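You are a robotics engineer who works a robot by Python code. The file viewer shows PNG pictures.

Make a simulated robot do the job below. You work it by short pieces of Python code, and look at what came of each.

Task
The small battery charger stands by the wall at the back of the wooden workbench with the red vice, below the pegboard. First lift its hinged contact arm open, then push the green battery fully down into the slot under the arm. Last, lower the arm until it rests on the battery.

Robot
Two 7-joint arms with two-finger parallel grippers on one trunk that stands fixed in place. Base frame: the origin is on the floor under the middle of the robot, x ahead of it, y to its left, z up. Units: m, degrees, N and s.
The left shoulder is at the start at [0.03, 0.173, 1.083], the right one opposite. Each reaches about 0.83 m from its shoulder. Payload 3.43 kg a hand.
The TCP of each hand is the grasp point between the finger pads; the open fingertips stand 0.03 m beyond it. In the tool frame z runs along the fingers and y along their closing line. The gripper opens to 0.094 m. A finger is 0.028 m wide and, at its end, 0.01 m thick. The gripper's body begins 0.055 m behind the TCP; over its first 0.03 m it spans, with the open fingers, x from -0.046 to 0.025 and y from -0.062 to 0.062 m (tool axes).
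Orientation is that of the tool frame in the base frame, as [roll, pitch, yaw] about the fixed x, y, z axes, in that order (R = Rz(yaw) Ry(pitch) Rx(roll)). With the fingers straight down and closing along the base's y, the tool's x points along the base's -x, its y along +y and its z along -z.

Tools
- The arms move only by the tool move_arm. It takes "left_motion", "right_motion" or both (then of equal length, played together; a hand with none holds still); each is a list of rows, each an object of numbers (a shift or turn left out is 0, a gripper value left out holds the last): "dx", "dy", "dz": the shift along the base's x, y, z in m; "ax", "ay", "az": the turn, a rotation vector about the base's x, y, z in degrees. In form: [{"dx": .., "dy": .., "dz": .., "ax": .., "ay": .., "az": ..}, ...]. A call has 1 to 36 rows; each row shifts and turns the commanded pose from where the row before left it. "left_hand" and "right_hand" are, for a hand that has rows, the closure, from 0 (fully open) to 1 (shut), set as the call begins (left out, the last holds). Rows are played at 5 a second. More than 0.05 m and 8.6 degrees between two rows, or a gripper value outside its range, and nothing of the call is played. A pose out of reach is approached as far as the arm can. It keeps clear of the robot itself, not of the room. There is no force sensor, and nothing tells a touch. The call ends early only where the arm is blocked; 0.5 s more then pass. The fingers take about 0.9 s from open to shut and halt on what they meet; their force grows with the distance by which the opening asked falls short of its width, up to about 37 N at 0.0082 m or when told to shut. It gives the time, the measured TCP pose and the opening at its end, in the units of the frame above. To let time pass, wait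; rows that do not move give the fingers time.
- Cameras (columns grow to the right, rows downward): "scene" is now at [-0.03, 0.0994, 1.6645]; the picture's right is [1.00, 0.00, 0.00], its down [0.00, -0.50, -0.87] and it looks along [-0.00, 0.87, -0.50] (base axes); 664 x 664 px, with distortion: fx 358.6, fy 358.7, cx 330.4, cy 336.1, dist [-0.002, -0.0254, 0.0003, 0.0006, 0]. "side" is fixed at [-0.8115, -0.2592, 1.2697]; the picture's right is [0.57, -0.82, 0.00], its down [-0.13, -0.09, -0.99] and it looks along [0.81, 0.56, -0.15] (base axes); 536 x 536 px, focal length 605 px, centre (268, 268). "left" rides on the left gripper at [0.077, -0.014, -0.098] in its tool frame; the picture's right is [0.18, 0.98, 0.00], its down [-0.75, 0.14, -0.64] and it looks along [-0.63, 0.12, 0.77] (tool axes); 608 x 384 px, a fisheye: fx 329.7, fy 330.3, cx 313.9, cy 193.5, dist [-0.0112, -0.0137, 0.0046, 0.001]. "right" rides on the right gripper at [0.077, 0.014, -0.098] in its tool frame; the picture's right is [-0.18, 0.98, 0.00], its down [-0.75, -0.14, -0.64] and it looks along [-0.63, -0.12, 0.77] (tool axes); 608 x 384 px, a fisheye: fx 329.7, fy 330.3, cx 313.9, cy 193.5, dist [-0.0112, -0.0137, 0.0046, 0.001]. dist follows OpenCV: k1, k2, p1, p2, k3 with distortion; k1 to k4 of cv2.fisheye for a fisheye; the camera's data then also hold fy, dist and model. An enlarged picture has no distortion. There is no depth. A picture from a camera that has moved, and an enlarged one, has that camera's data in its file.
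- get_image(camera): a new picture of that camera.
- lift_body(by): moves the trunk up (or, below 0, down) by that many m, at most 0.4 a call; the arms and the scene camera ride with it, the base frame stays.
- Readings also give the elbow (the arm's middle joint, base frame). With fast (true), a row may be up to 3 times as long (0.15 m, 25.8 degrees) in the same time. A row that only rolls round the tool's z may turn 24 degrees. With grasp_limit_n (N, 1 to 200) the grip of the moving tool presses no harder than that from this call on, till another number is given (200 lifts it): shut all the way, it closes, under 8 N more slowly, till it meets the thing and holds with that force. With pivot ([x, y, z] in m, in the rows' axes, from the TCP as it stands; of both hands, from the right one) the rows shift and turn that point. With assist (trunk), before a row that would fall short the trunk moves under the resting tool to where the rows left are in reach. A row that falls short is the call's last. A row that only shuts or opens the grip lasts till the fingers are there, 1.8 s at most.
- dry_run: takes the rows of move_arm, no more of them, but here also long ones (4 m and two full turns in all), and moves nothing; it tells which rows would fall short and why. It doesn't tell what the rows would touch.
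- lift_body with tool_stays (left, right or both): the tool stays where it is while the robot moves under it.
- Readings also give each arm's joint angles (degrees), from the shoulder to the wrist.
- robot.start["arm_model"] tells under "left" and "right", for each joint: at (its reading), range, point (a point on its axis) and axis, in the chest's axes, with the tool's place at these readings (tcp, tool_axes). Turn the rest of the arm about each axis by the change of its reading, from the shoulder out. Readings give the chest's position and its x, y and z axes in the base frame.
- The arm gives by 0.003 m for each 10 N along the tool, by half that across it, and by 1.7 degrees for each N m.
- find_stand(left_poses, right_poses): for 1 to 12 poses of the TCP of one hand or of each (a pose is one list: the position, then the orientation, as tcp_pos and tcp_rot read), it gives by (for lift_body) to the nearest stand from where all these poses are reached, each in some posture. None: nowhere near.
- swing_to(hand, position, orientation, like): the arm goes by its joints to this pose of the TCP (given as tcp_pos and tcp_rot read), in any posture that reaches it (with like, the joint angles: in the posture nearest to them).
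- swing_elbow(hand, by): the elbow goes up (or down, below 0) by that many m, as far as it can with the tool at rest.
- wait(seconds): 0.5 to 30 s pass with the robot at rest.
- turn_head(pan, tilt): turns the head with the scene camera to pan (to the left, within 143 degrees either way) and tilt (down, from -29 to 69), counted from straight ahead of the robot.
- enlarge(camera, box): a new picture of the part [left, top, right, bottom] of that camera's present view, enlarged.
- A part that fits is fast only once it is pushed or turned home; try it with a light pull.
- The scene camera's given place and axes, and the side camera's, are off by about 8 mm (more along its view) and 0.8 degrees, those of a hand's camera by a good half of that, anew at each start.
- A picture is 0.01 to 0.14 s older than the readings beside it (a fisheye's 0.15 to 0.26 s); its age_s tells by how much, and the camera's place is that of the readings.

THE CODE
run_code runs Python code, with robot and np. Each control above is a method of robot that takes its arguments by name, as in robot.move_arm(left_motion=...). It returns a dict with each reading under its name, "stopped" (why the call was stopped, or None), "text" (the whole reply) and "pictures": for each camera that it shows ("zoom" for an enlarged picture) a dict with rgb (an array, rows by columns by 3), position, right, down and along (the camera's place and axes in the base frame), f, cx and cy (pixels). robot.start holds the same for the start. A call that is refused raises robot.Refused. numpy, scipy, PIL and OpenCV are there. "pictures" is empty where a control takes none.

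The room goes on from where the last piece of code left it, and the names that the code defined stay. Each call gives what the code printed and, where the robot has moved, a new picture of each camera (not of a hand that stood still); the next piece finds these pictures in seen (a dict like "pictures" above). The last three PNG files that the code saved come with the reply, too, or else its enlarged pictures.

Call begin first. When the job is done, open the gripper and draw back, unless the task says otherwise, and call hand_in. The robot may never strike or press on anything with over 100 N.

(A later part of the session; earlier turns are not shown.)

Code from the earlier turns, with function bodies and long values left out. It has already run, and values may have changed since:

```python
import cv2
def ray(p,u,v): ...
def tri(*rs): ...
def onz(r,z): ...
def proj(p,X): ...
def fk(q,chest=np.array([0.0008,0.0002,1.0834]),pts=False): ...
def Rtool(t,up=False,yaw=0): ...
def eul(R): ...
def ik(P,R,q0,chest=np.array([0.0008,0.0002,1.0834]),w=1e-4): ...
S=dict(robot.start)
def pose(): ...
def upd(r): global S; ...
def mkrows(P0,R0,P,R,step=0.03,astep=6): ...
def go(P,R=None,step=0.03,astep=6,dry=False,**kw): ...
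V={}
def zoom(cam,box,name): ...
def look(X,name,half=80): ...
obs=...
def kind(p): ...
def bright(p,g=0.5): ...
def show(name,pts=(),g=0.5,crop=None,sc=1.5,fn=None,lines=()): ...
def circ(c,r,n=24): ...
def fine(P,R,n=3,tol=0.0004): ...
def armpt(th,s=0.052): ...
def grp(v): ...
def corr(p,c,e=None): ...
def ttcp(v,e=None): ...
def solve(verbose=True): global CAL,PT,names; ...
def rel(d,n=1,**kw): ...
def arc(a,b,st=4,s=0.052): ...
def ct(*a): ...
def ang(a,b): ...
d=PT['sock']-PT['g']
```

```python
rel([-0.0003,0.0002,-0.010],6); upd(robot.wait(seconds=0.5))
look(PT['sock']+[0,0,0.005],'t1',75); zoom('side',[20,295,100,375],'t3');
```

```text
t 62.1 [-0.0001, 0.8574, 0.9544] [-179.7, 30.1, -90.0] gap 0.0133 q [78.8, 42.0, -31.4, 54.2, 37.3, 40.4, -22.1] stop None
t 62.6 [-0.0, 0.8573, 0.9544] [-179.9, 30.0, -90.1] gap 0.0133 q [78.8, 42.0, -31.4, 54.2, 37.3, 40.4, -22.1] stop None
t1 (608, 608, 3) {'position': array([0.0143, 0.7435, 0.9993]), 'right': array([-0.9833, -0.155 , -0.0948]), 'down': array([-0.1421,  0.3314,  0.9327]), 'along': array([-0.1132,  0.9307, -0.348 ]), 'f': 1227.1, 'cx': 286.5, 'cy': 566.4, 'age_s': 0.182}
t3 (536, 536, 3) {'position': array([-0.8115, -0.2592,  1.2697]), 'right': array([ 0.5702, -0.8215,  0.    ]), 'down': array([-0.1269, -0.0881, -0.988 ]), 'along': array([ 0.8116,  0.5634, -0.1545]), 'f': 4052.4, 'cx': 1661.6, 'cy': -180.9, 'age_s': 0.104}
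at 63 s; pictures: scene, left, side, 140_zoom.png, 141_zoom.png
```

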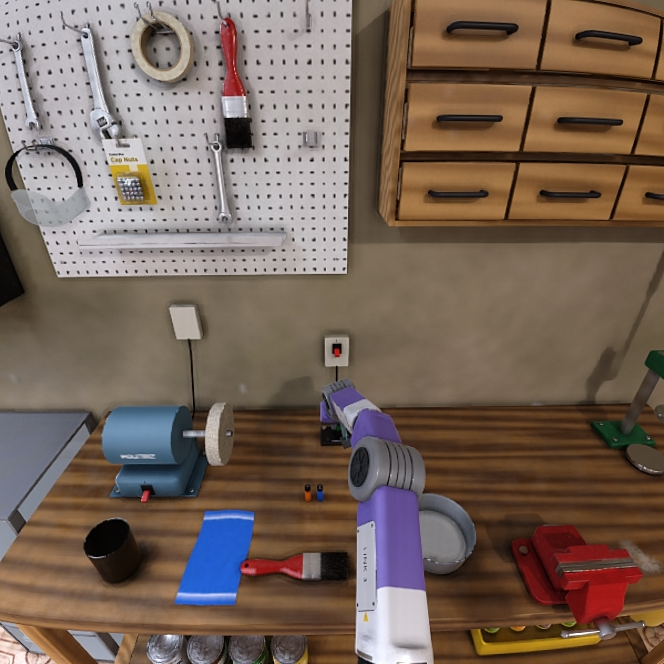

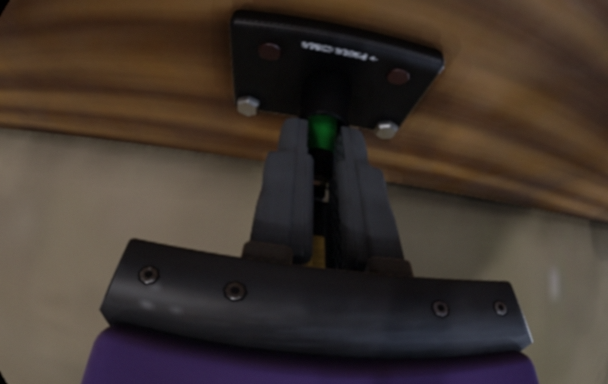

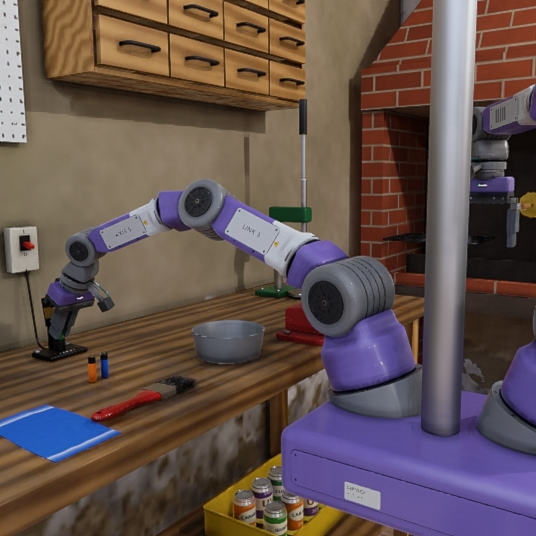

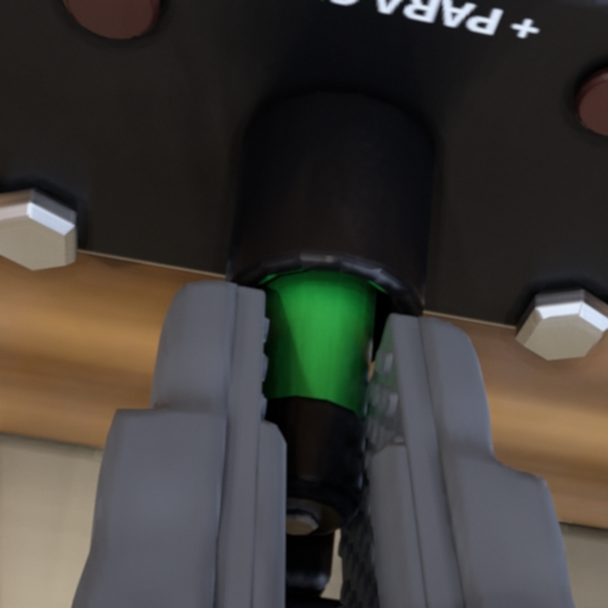

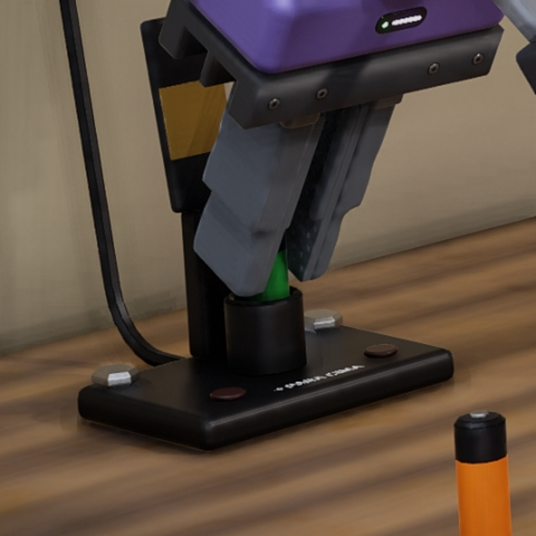

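```python
rel([0,0.0003,-0.003],4); upd(robot.wait(seconds=0.5))
zoom('left',[246,72,396,222],'u1'); zoom('side',[20,295,100,375],'u3');
def flow(a,b,box):
    A=cv2.cvtColor(V[a]['rgb'],cv2.COLOR_RGB2GRAY).astype(np.float32);B=cv2.cvtColor(V[b]['rgb'],cv2.COLOR_RGB2GRAY).astype(np.float32)
    T=A[box[1]:box[3],box[0]:box[2]]; m=cv2.matchTemplate(B,T,cv2.TM_CCOEFF_NORMED); _,s,_,l=cv2.minMaxLoc(m); return l[0]-box[0],l[1]-box[1],round(s,3)
print(flow('t3','u3',[250,80,340,135]),flow('s3','t3',[250,50,340,105]))
```

```text
t 63.6 [-0.0006, 0.8587, 0.9517] [-179.9, 30.3, -90.1] gap 0.0133 q [78.9, 42.1, -31.3, 54.3, 37.4, 40.1, -22.3] stop None
t 64.1 [-0.0006, 0.8586, 0.9517] [-179.9, 30.3, -90.1] gap 0.0133 q [78.9, 42.1, -31.2, 54.3, 37.5, 40.0, -22.3] stop None
u1 (608, 608, 3) {'position': array([0.0131, 0.7426, 0.9979]), 'right': array([-0.983 , -0.1553, -0.0979]), 'down': array([-0.1448,  0.3277,  0.9337]), 'along': array([-0.113 ,  0.9319, -0.3446]), 'f': 1247.3, 'cx': 274.0, 'cy': 495.3, 'age_s': 0.184}
u3 (536, 536, 3) {'position': array([-0.8115, -0.2592,  1.2697]), 'right': array([ 0.5702, -0.8215,  0.    ]), 'down': array([-0.1269, -0.0881, -0.988 ]), 'along': array([ 0.8116,  0.5634, -0.1545]), 'f': 4052.4, 'cx': 1661.6, 'cy': -180.9, 'age_s': 0.072}
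(-2, 6, 0.98) (3, 29, 0.983)
at 64 s; pictures: scene, side, 145_zoom.png, 146_zoom.png
```

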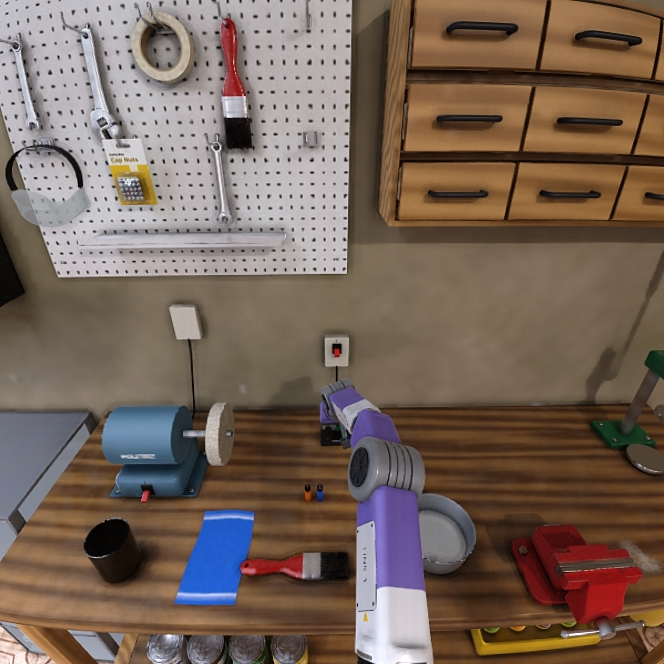

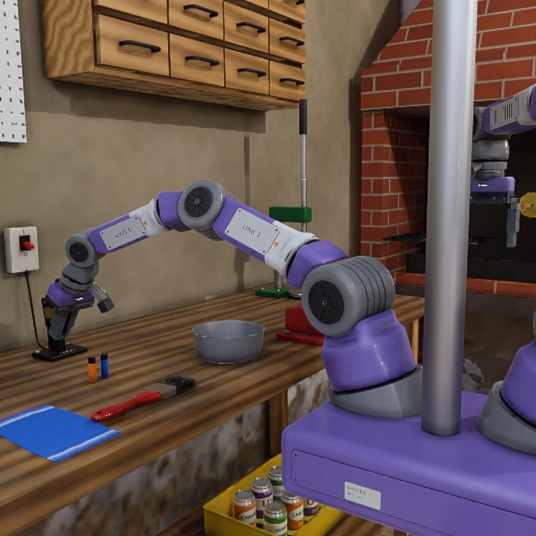

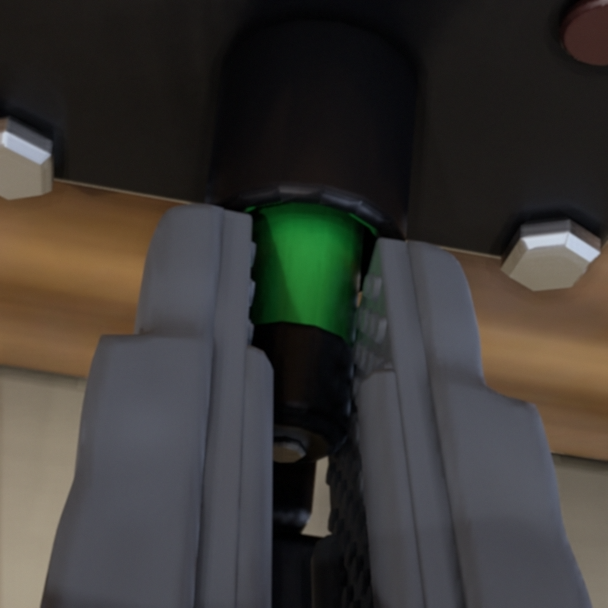

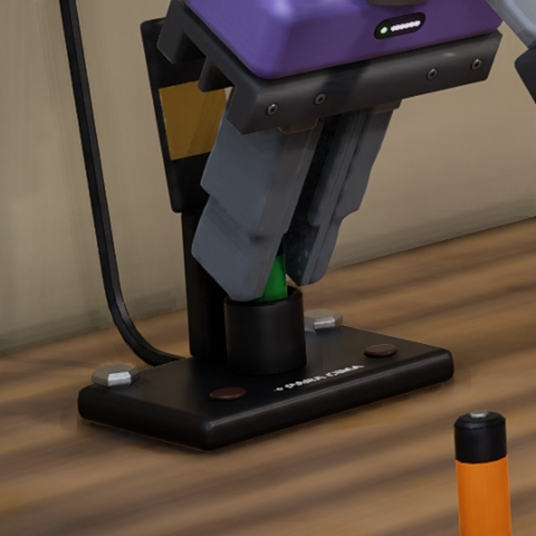

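```python
rel([0,0,-0.003],4); upd(robot.wait(seconds=0.5))
zoom('left',[246,72,396,222],'v1'); zoom('side',[20,295,100,375],'v3');
print(flow('u3','v3',[250,80,340,135]),flow('u3','v3',[195,235,262,290]),flow('u1','v1',[490,210,600,300]),flow('u1','v1',[280,290,350,350]))
```

```text
t 65.1 [-0.0006, 0.8585, 0.9516] [-179.8, 30.4, -90.1] gap 0.0133 q [78.9, 42.1, -31.1, 54.5, 37.5, 39.7, -22.4] stop None
t 65.6 [-0.0006, 0.8585, 0.9516] [-179.8, 30.4, -90.1] gap 0.0133 q [78.9, 42.1, -31.1, 54.5, 37.5, 39.6, -22.5] stop None
v1 (608, 608, 3) {'position': array([0.0138, 0.7415, 0.9963]), 'right': array([-0.9833, -0.1543, -0.0961]), 'down': array([-0.1424,  0.3249,  0.935 ]), 'along': array([-0.113 ,  0.9331, -0.3414]), 'f': 1247.3, 'cx': 274.0, 'cy': 495.3, 'age_s': 0.186}
v3 (536, 536, 3) {'position': array([-0.8115, -0.2592,  1.2697]), 'right': array([ 0.5702, -0.8215,  0.    ]), 'down': array([-0.1269, -0.0881, -0.988 ]), 'along': array([ 0.8116,  0.5634, -0.1545]), 'f': 4052.4, 'cx': 1661.6, 'cy': -180.9, 'age_s': 0.041}
(1, 1, 0.989) (0, 0, 0.997) (0, -1, 0.997) (0, 0, 0.999)
at 66 s; pictures: scene, side, 150_zoom.png, 151_zoom.png
```

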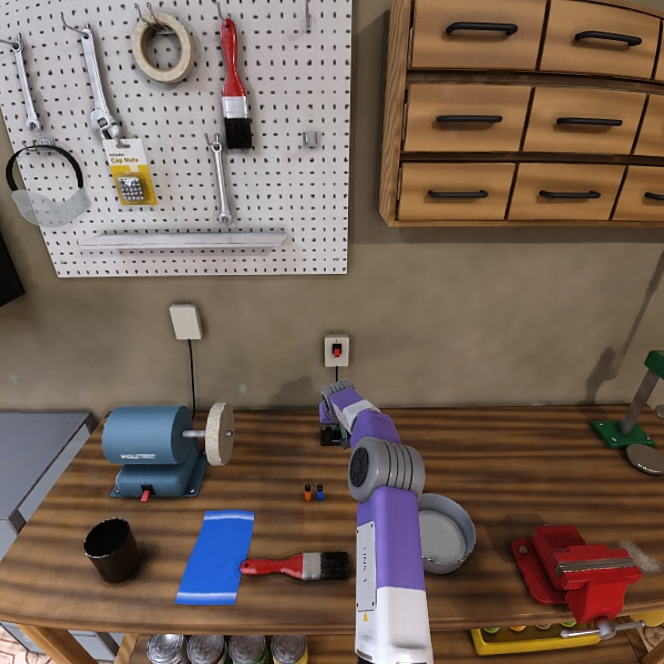

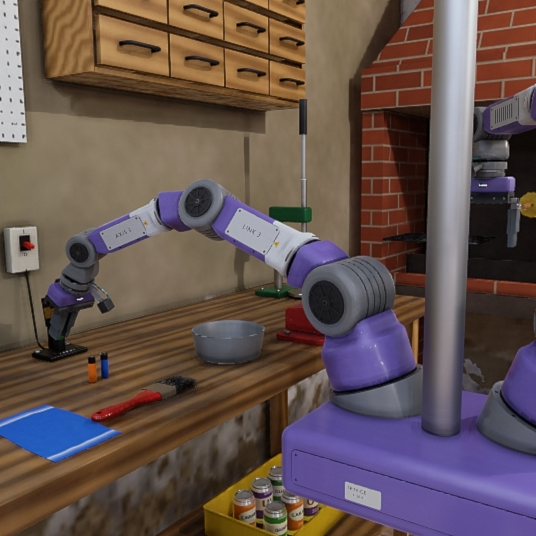

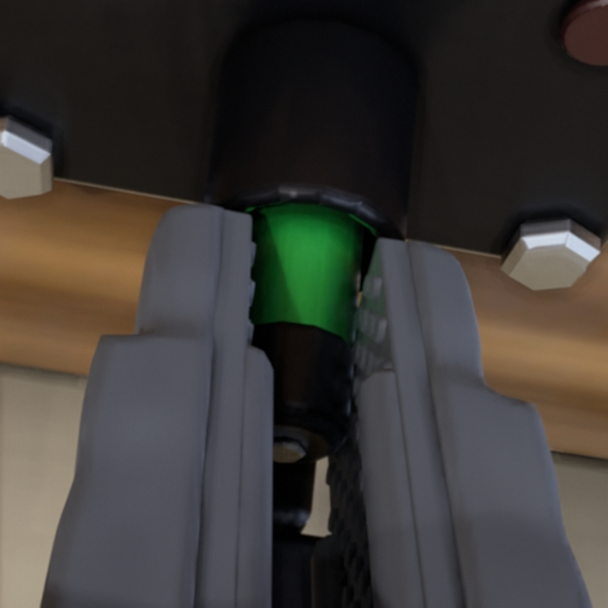

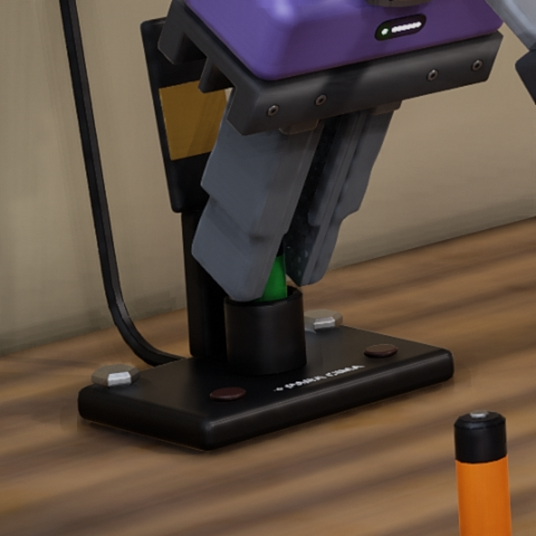

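```python
rel([0,0,0.003],2)
rel([0,0,0],4,left_hand=0.55)
rel([0,-0.03,0.035],5); upd(robot.wait(seconds=0.7))
look(PT['sock']+[0,0,0.005],'w1',80); zoom('side',[20,295,100,375],'w3');
```

```text
t 66.3 [-0.0006, 0.8587, 0.9517] [-179.8, 30.3, -90.1] gap 0.0133 q [78.9, 42.1, -31.2, 54.4, 37.4, 39.9, -22.3] stop None
t 67.9 [-0.0002, 0.858, 0.9482] [-179.8, 29.7, -90.2] gap 0.0421 q [79.0, 42.5, -31.3, 53.7, 37.3, 40.6, -22.0] stop None
t 69.3 [0.0013, 0.8274, 0.9843] [-179.8, 29.7, -90.1] gap 0.0421 q [73.6, 33.8, -35.3, 65.9, 38.4, 38.6, -25.8] stop None
t 70.0 [0.0012, 0.8278, 0.9839] [-179.8, 29.7, -90.0] gap 0.0421 q [73.6, 33.9, -35.3, 65.8, 38.4, 38.7, -25.8] stop None
w1 (608, 608, 3) {'position': array([0.0137, 0.714 , 1.0306]), 'right': array([-0.9833, -0.1552, -0.0948]), 'down': array([-0.1427,  0.3354,  0.9312]), 'along': array([-0.1127,  0.9292, -0.352 ]), 'f': 1118.2, 'cx': 307.6, 'cy': 616.3, 'age_s': 0.183}
w3 (536, 536, 3) {'position': array([-0.8115, -0.2592,  1.2697]), 'right': array([ 0.5702, -0.8215,  0.    ]), 'down': array([-0.1269, -0.0881, -0.988 ]), 'along': array([ 0.8116,  0.5634, -0.1545]), 'f': 4052.4, 'cx': 1661.6, 'cy': -180.9, 'age_s': 0.104}
at 70 s; pictures: scene, left, side, 158_zoom.png, 159_zoom.png
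```

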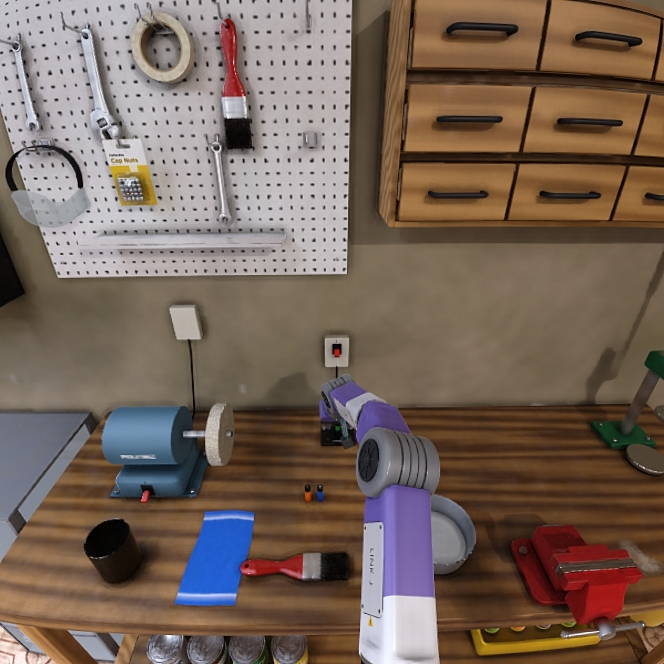

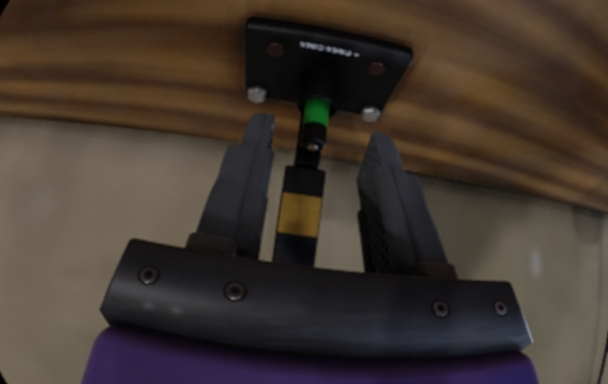

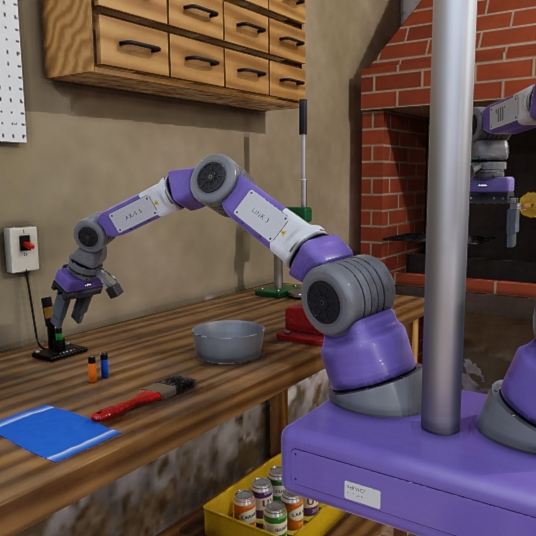

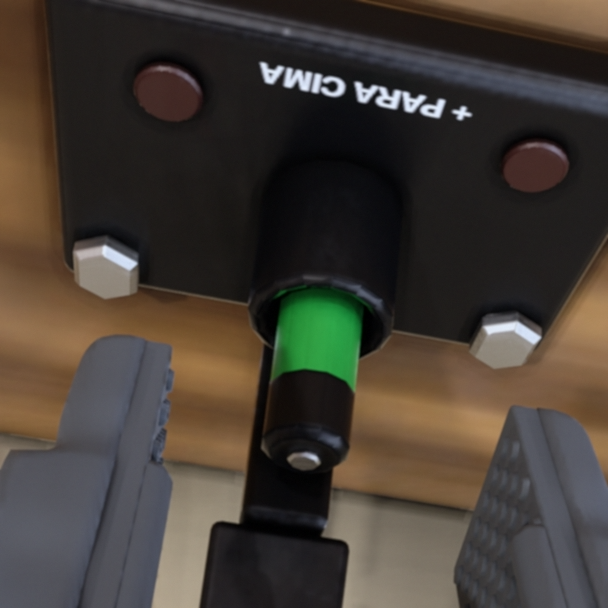

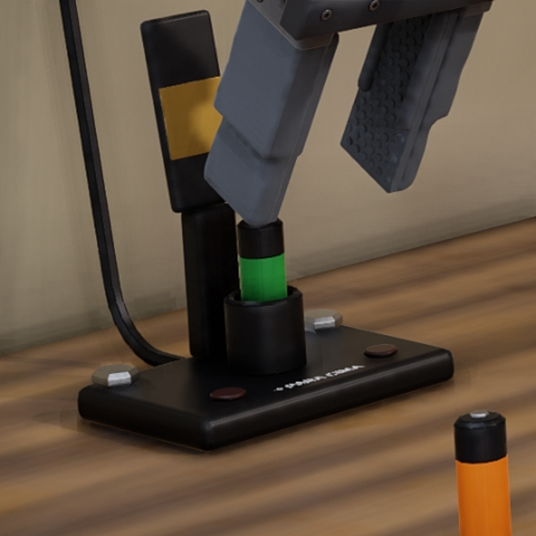

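```python
obs['w1']=dict(ledR=(168,93),ledL=(535,167),boltR=(105,272),boltL=(505,344),plus=(462,114))
solve(False)
print('top',ct(('w1',(304,461)),('w3',(260,220))), 'base',PT['plus'],'sock',PT['sock'])
o,d=ray(corr(V['w1'],CAL),304,461); print(o+d*(PT['sock'][1]-o[1])/d[1])
print('free battery bottom edge',ct(('n1',(336,69)),('m1',(337,141))), onz(ray(corr(V['m1'],CAL),337,141),0.879),PT['g'])
print('open arm tips',ct(('l1',(234,596)),('l3',(175,154))),ct(('l1',(331,606)),('l3',(128,162))),ct(('l1',(266,364)),('l3',(198,289))))
```

```text
rms 0.49639244546802713 2.1420696288229806
[[-0.0016 -0.0016 -0.0009  0.0029 -0.0022 -0.0035]
 [ 0.0006 -0.0012  0.0065  0.0041 -0.0018  0.0081]
 [ 0.0027 -0.0015 -0.0044  0.0057  0.0076  0.01  ]]
top (array([-3.000e-04,  8.720e-01,  9.416e-01]), [0.0007, 0.0007]) base [-0.01628527  0.8447341   0.8920879 ] sock [-5.04210815e-04  8.71580423e-01  9.15460090e-01]
[-4.10420361e-04  8.71580423e-01  9.42639701e-01]
free battery bottom edge (array([0.129 , 0.8251, 0.882 ]), [0.0, 0.0]) [0.1286 0.8279 0.879 ] [0.12766151 0.83375877 0.92934357]
open arm tips (array([0.0121, 0.9106, 1.0055]), [0.0002, 0.0002]) (array([-0.0132,  0.9097,  1.0057]), [0.0003, 0.0003]) (array([0.0122, 0.9001, 0.943 ]), [0.0004, 0.0004])
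at 70 s; pictures: none, as the robot has not moved
```

```python
H=np.array([-0.0005,0.899,0.944])
def armpt(th,s=0.054):
    t=np.radians(th); return H+np.array([0,-s*np.cos(t)+0.002*np.sin(t),s*np.sin(t)+0.002*np.cos(t)])
R40=Rtool(40,yaw=-0.2)
P2=armpt(99)-0.016*R40[:,2]; print(P2)
go(P2+[0,-0.06,0.008],R40,left_hand=0.5); upd(robot.wait(seconds=0.5))
go(P2,R40,step=0.01); upd(robot.wait(seconds=0.5))
zoom('left',[216,20,426,230],'x1'); zoom('side',[15,265,125,375],'x3');
```

```text
[-5.35899960e-04  8.99138299e-01  1.00927901e+00]
t 71.0 [-0.0027, 0.8378, 1.0176] [179.8, 40.4, -90.4] gap 0.047 q [74.0, 27.8, -31.0, 73.2, 42.8, 25.7, -33.4] stop None
t 71.5 [-0.0026, 0.8378, 1.0177] [179.8, 40.4, -90.4] gap 0.047 q [74.0, 27.8, -31.0, 73.2, 42.8, 25.8, -33.4] stop None
t 73.3 [0.0004, 0.9005, 1.0088] [179.9, 39.7, -90.3] gap 0.047 q [80.1, 44.0, -34.4, 43.4, 41.3, 39.6, -21.0] stop None
t 73.8 [0.0006, 0.9009, 1.0093] [180.0, 39.8, -90.3] gap 0.047 q [80.3, 44.2, -34.4, 43.0, 41.4, 39.7, -20.9] stop None
x1 (608, 608, 3) {'position': array([0.013 , 0.78  , 1.0358]), 'right': array([-0.9837, -0.1391, -0.114 ]), 'down': array([-0.137,  0.169,  0.976]), 'along': array([-0.1164,  0.9757, -0.1853]), 'f': 824.3, 'cx': 281.5, 'cy': 508.2, 'age_s': 0.181}
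x3 (536, 536, 3) {'position': array([-0.8115, -0.2592,  1.2697]), 'right': array([ 0.5702, -0.8215,  0.    ]), 'down': array([-0.1269, -0.0881, -0.988 ]), 'along': array([ 0.8116,  0.5634, -0.1545]), 'f': 2947.2, 'cx': 1232.8, 'cy': 14.6, 'age_s': 0.07}
at 74 s; pictures: scene, left, side, 165_zoom.png, 166_zoom.png
```

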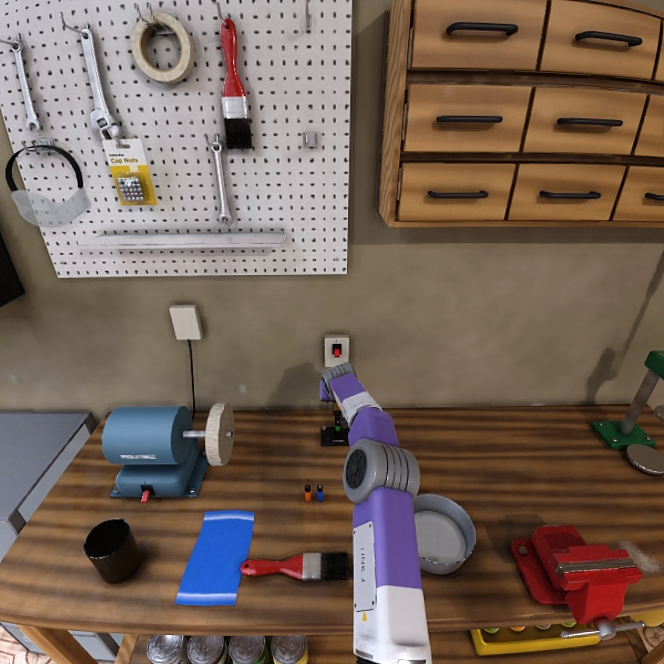

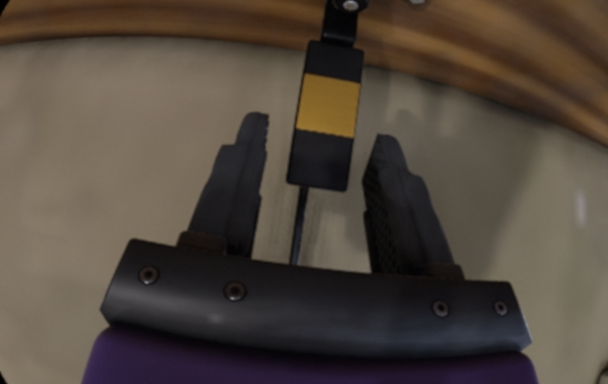

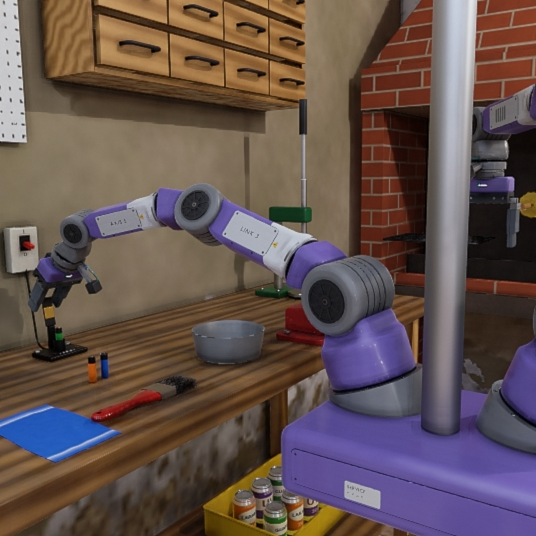

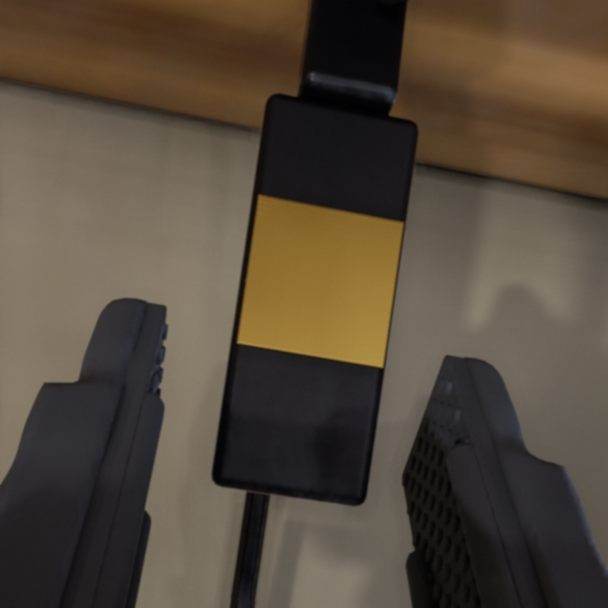

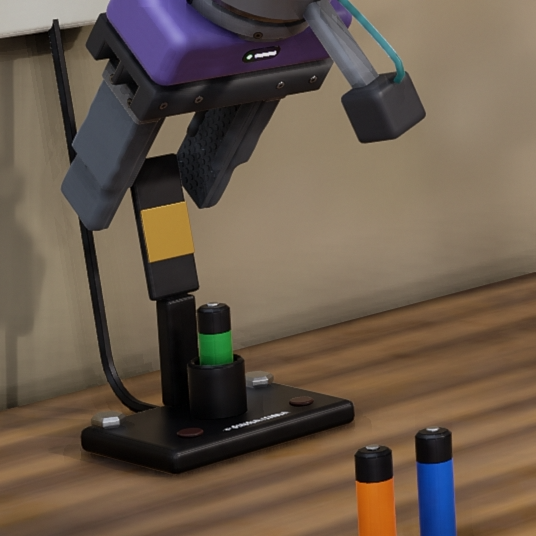

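```python
rel([0.0003,0,0],4,left_hand=1.0,grasp_limit_n=4)
if 0.02<S['left_finger_gap']<0.029: arc(99,15,st=3,s=0.054)
upd(robot.wait(seconds=0.5))
zoom('left',[236,50,406,220],'y1'); zoom('side',[20,295,100,375],'y3');
```

```text
t 76.3 [0.0004, 0.9008, 1.0092] [180.0, 39.7, -90.2] gap 0.026 q [80.2, 44.2, -34.4, 43.0, 41.3, 39.9, -20.7] stop None
t 82.3 [-0.0006, 0.839, 0.9719] [179.9, 39.9, -90.1] gap 0.0261 q [77.6, 31.3, -25.4, 74.6, 45.8, 20.6, -37.4] stop None
t 82.8 [-0.0006, 0.839, 0.9718] [179.9, 39.9, -90.1] gap 0.0261 q [77.5, 31.3, -25.5, 74.5, 45.7, 20.7, -37.3] stop None
y1 (608, 608, 3) {'position': array([0.0136, 0.7175, 0.9985]), 'right': array([-0.9835, -0.1392, -0.1152]), 'down': array([-0.138 ,  0.1675,  0.9761]), 'along': array([-0.1166,  0.976 , -0.184 ]), 'f': 1071.5, 'cx': 277.0, 'cy': 516.6, 'age_s': 0.178}
y3 (536, 536, 3) {'position': array([-0.8115, -0.2592,  1.2697]), 'right': array([ 0.5702, -0.8215,  0.    ]), 'down': array([-0.1269, -0.0881, -0.988 ]), 'along': array([ 0.8116,  0.5634, -0.1545]), 'f': 4052.4, 'cx': 1661.6, 'cy': -180.9, 'age_s': 0.066}
at 83 s; pictures: scene, left, side, 171_zoom.png, 172_zoom.png
```

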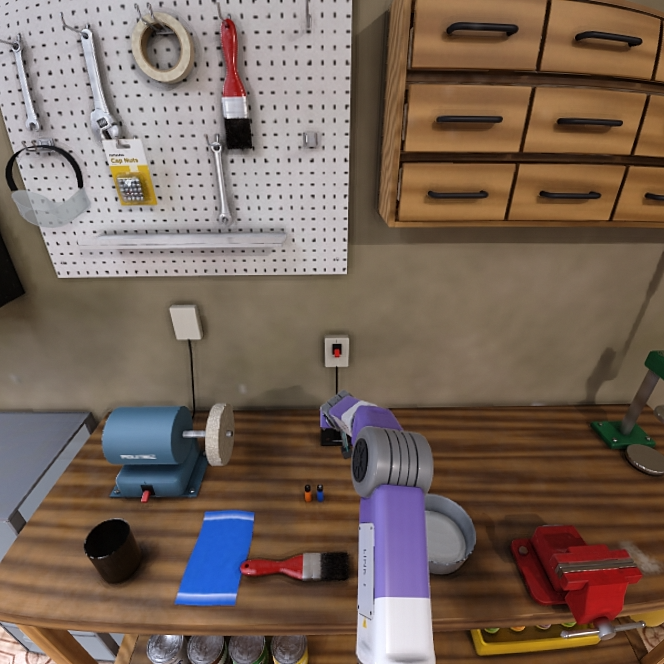

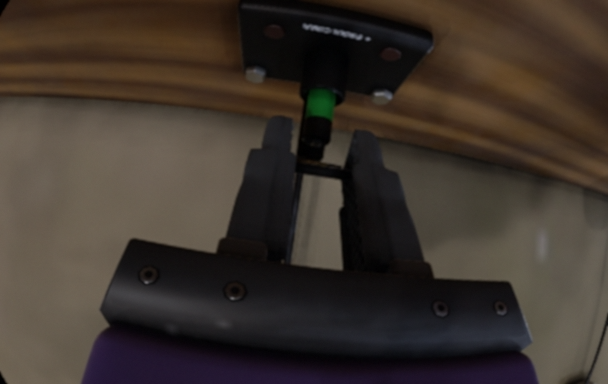

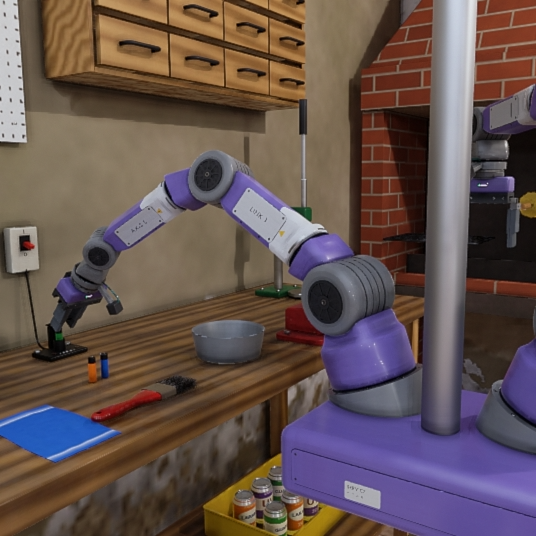

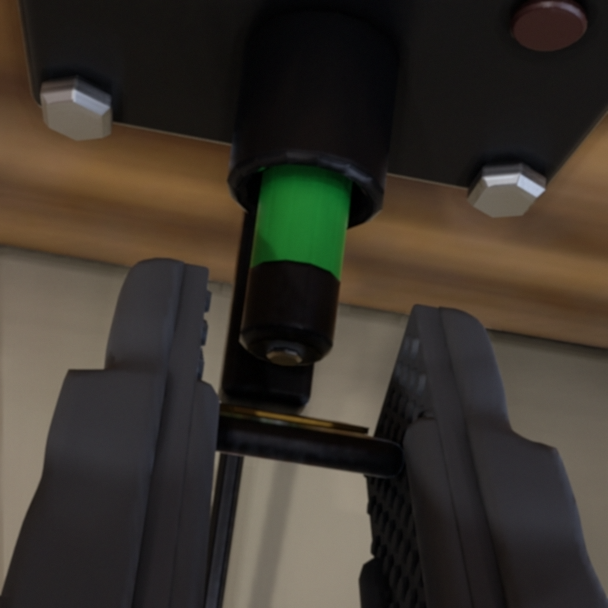

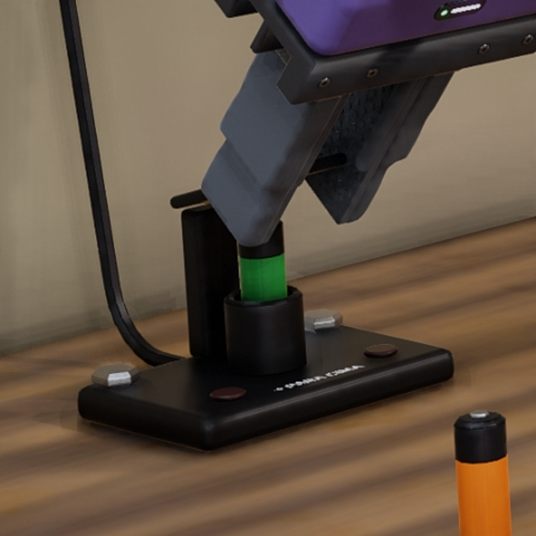

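```python
arc(15,-2,st=1.5,s=0.054); upd(robot.wait(seconds=0.5))
zoom('left',[236,50,406,220],'A1'); zoom('side',[20,295,100,375],'A3');
arc(-2,-4.5,st=1,s=0.054); upd(robot.wait(seconds=0.5))
zoom('left',[236,50,406,220],'B1'); 
```

```text
t 85.5 [-0.0011, 0.8364, 0.957] [179.8, 39.9, -90.1] gap 0.0261 q [78.8, 32.3, -23.2, 75.5, 47.1, 18.5, -39.4] stop None
t 86.0 [-0.0011, 0.8365, 0.957] [179.8, 39.9, -90.1] gap 0.0258 q [78.8, 32.3, -23.2, 75.5, 47.1, 18.6, -39.3] stop None
A1 (608, 608, 3) {'position': array([0.0145, 0.715 , 0.9815]), 'right': array([-0.9834, -0.1411, -0.1142]), 'down': array([-0.1375,  0.168 ,  0.9761]), 'along': array([-0.1186,  0.9756, -0.1847]), 'f': 1071.5, 'cx': 277.0, 'cy': 516.6, 'age_s': 0.182}
A3 (536, 536, 3) {'position': array([-0.8115, -0.2592,  1.2697]), 'right': array([ 0.5702, -0.8215,  0.    ]), 'down': array([-0.1269, -0.0881, -0.988 ]), 'along': array([ 0.8116,  0.5634, -0.1545]), 'f': 4052.4, 'cx': 1661.6, 'cy': -180.9, 'age_s': 0.071}
t 86.9 [-0.0011, 0.8365, 0.9568] [179.8, 39.9, -90.2] gap 0.0261 q [79.0, 32.3, -23.0, 75.5, 47.3, 18.3, -39.6] stop None
t 87.4 [-0.0011, 0.8365, 0.9568] [179.8, 39.9, -90.2] gap 0.0261 q [79.0, 32.3, -23.0, 75.5, 47.3, 18.3, -39.6] stop None
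B1 (608, 608, 3) {'position': array([0.0135, 0.7161, 0.9817]), 'right': array([-0.9836, -0.1396, -0.1142]), 'down': array([-0.1367,  0.1645,  0.9769]), 'along': array([-0.1176,  0.9765, -0.1809]), 'f': 1071.5, 'cx': 277.0, 'cy': 516.6, 'age_s': 0.184}
at 87 s; pictures: scene, left, side, 176_zoom.png, 177_zoom.png, 180_zoom.png
```

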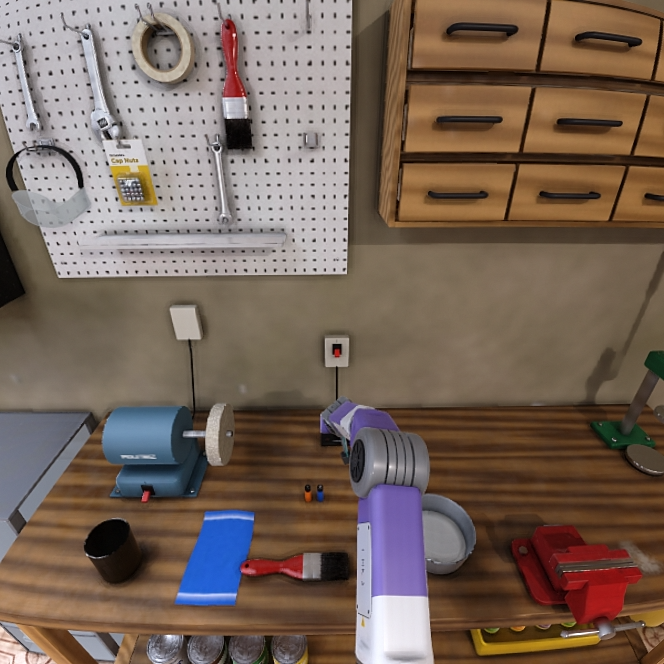

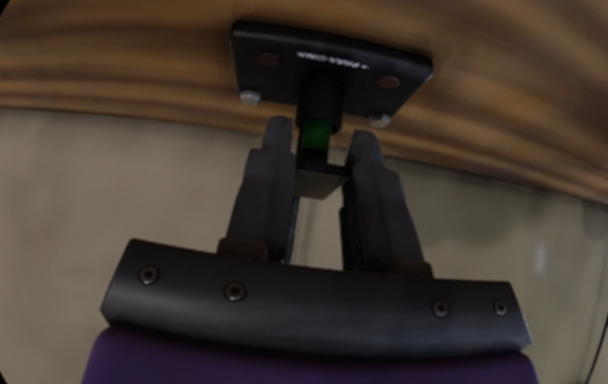

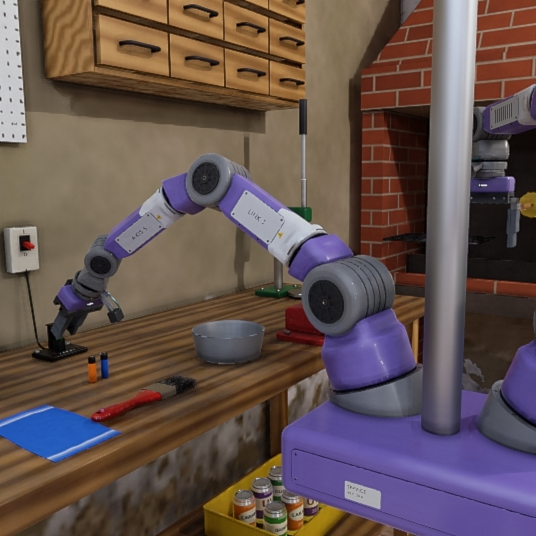

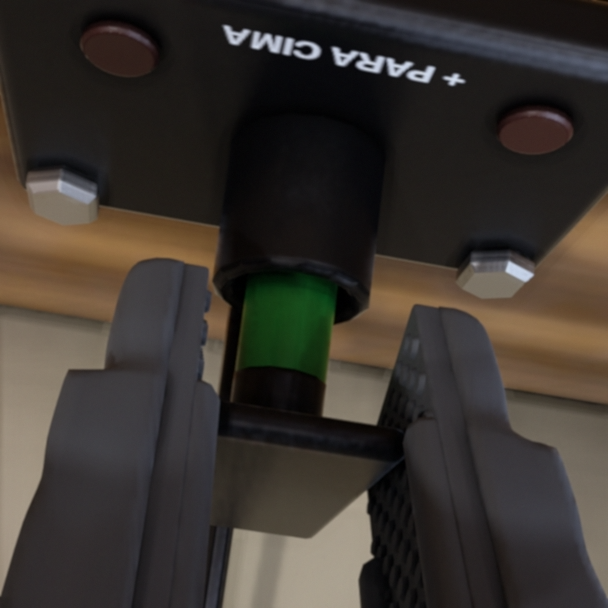

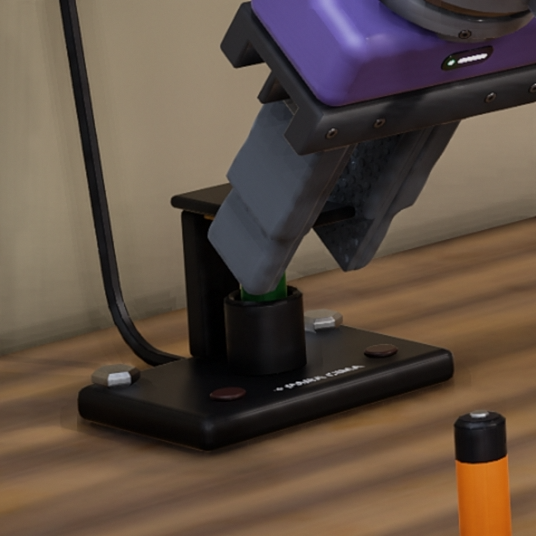

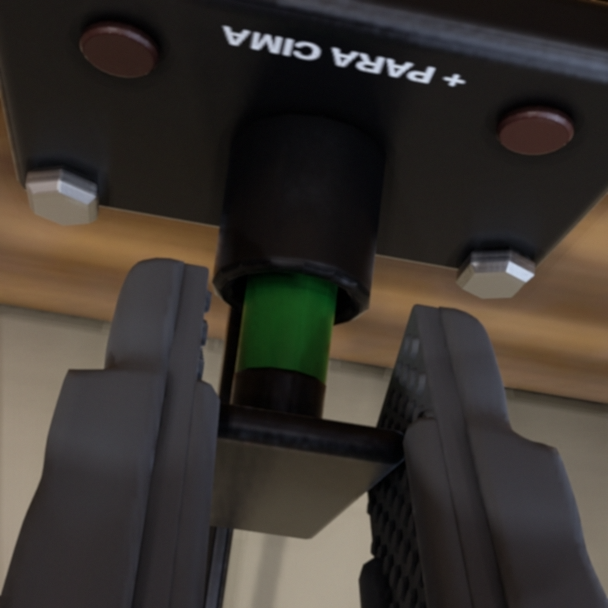

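```python
rel([0,0,0.001])
rel([0,0,0],4,left_hand=0.4,grasp_limit_n=200)
rel(-0.06*R40[:,2],6); upd(robot.wait(seconds=1.5))
look([0,0.86,0.925],'C1',75); zoom('side',[20,295,100,375],'C3'); zoom('side',[20,295,130,405],'D3')
print(flow('z2','D3',[120,128,265,172]))
```

```text
t 87.9 [-0.0011, 0.8365, 0.9567] [179.8, 39.9, -90.2] gap 0.0261 q [79.0, 32.2, -22.9, 75.7, 47.3, 18.2, -39.7] stop None
t 89.5 [0.0007, 0.8359, 0.9556] [-179.7, 39.9, -89.8] gap 0.0559 q [79.5, 32.2, -22.2, 75.7, 47.8, 18.2, -40.2] stop None
t 91.1 [0.0003, 0.7979, 1.0006] [-179.6, 40.0, -89.7] gap 0.0559 q [76.0, 21.5, -24.2, 86.7, 44.8, 17.3, -40.0] stop None
t 92.6 [0.0004, 0.7981, 1.0002] [-179.6, 39.9, -89.8] gap 0.0559 q [76.0, 21.5, -24.2, 86.7, 44.8, 17.3, -40.0] stop None
C1 (608, 608, 3) {'position': array([0.0148, 0.6777, 1.0265]), 'right': array([-0.9824, -0.1401, -0.1235]), 'down': array([-0.1462,  0.1651,  0.9754]), 'along': array([-0.1163,  0.9763, -0.1827]), 'f': 1135.0, 'cx': 295.2, 'cy': 719.9, 'age_s': 0.182}
C3 (536, 536, 3) {'position': array([-0.8115, -0.2592,  1.2697]), 'right': array([ 0.5702, -0.8215,  0.    ]), 'down': array([-0.1269, -0.0881, -0.988 ]), 'along': array([ 0.8116,  0.5634, -0.1545]), 'f': 4052.4, 'cx': 1661.6, 'cy': -180.9, 'age_s': 0.07}
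D3 (536, 536, 3) {'position': array([-0.8115, -0.2592,  1.2697]), 'right': array([ 0.5702, -0.8215,  0.    ]), 'down': array([-0.1269, -0.0881, -0.988 ]), 'along': array([ 0.8116,  0.5634, -0.1545]), 'f': 2947.2, 'cx': 1208.4, 'cy': -131.6, 'age_s': 0.07}
(0, 0, 0.879)
at 93 s; pictures: scene, left, side, 187_zoom.png, 188_zoom.png, 189_zoom.png
```

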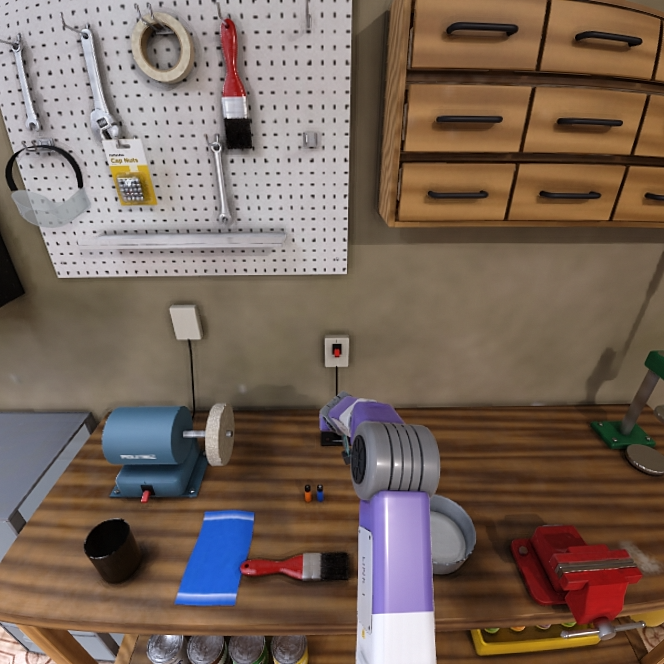

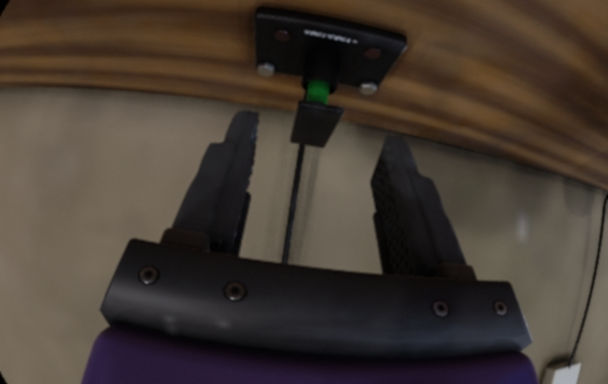

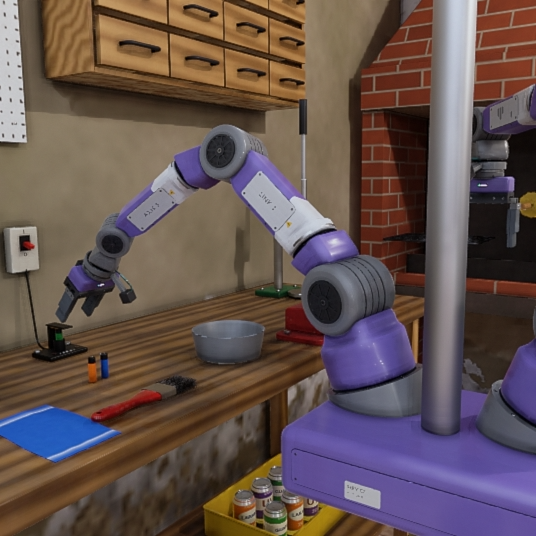

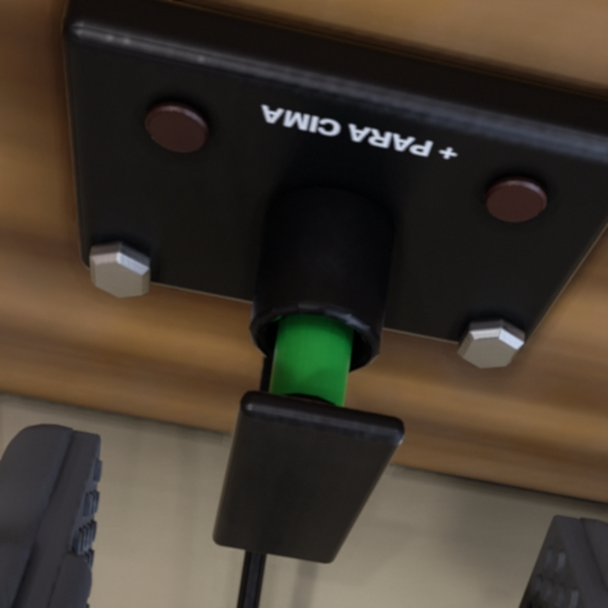

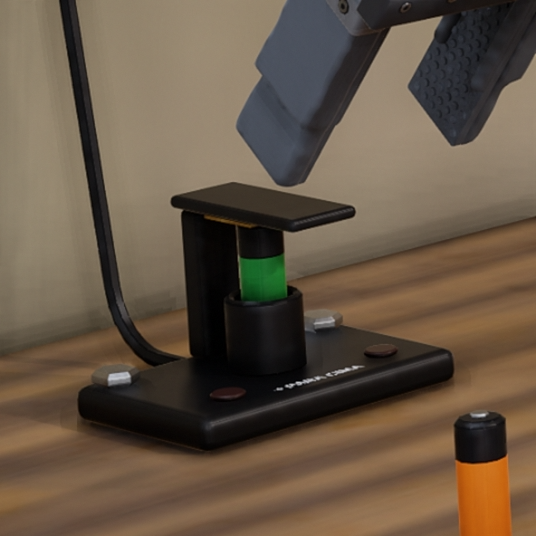

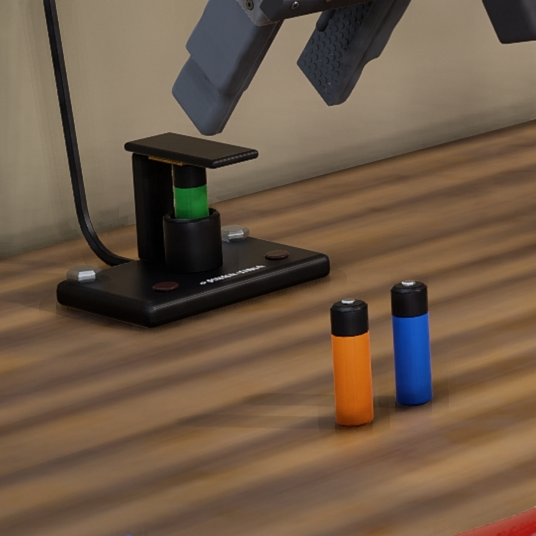

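```python
print('bowl',onz(ray(robot.start['pictures']['scene'],437,530),0.93),onz(ray(robot.start['pictures']['scene'],400,530),0.93))
Rv=Rtool(48,yaw=40)
go([0.07,0.79,1.0],Rv,dry=True)
go([0.07,0.79,1.0],Rv); go([0.07,0.79,0.938],Rv,step=0.015); upd(robot.wait(seconds=0.7))
look([0,0.87,0.935],'E1',50); show('E1',g=0.55,sc=1.3)
```

```text
bowl [0.1956 0.5493 0.93  ] [0.1171 0.5497 0.93  ]
every row is in reach
t 94.5 [0.0701, 0.7894, 1.0004] [179.8, 48.1, -49.9] gap 0.0559 q [29.9, 56.2, -88.7, 79.8, 36.5, 32.2, 36.3] stop None
t 96.2 [0.0694, 0.7906, 0.9382] [179.8, 48.1, -50.3] gap 0.0559 q [33.0, 61.3, -83.6, 80.7, 39.8, 26.5, 37.3] stop None
t 96.9 [0.0684, 0.7903, 0.9385] [179.9, 48.0, -50.2] gap 0.0559 q [33.0, 61.2, -83.6, 80.8, 39.8, 26.5, 37.3] stop None
E1 (608, 608, 3) {'position': array([0.1603, 0.7048, 0.9475]), 'right': array([-0.6755, -0.7247, -0.1361]), 'down': array([-0.1248, -0.0695,  0.9898]), 'along': array([-0.7267,  0.6855, -0.0435]), 'f': 1963.7, 'cx': 395.5, 'cy': 343.7, 'age_s': 0.188}
at 97 s; pictures: scene, left, side, E1_s.png
```

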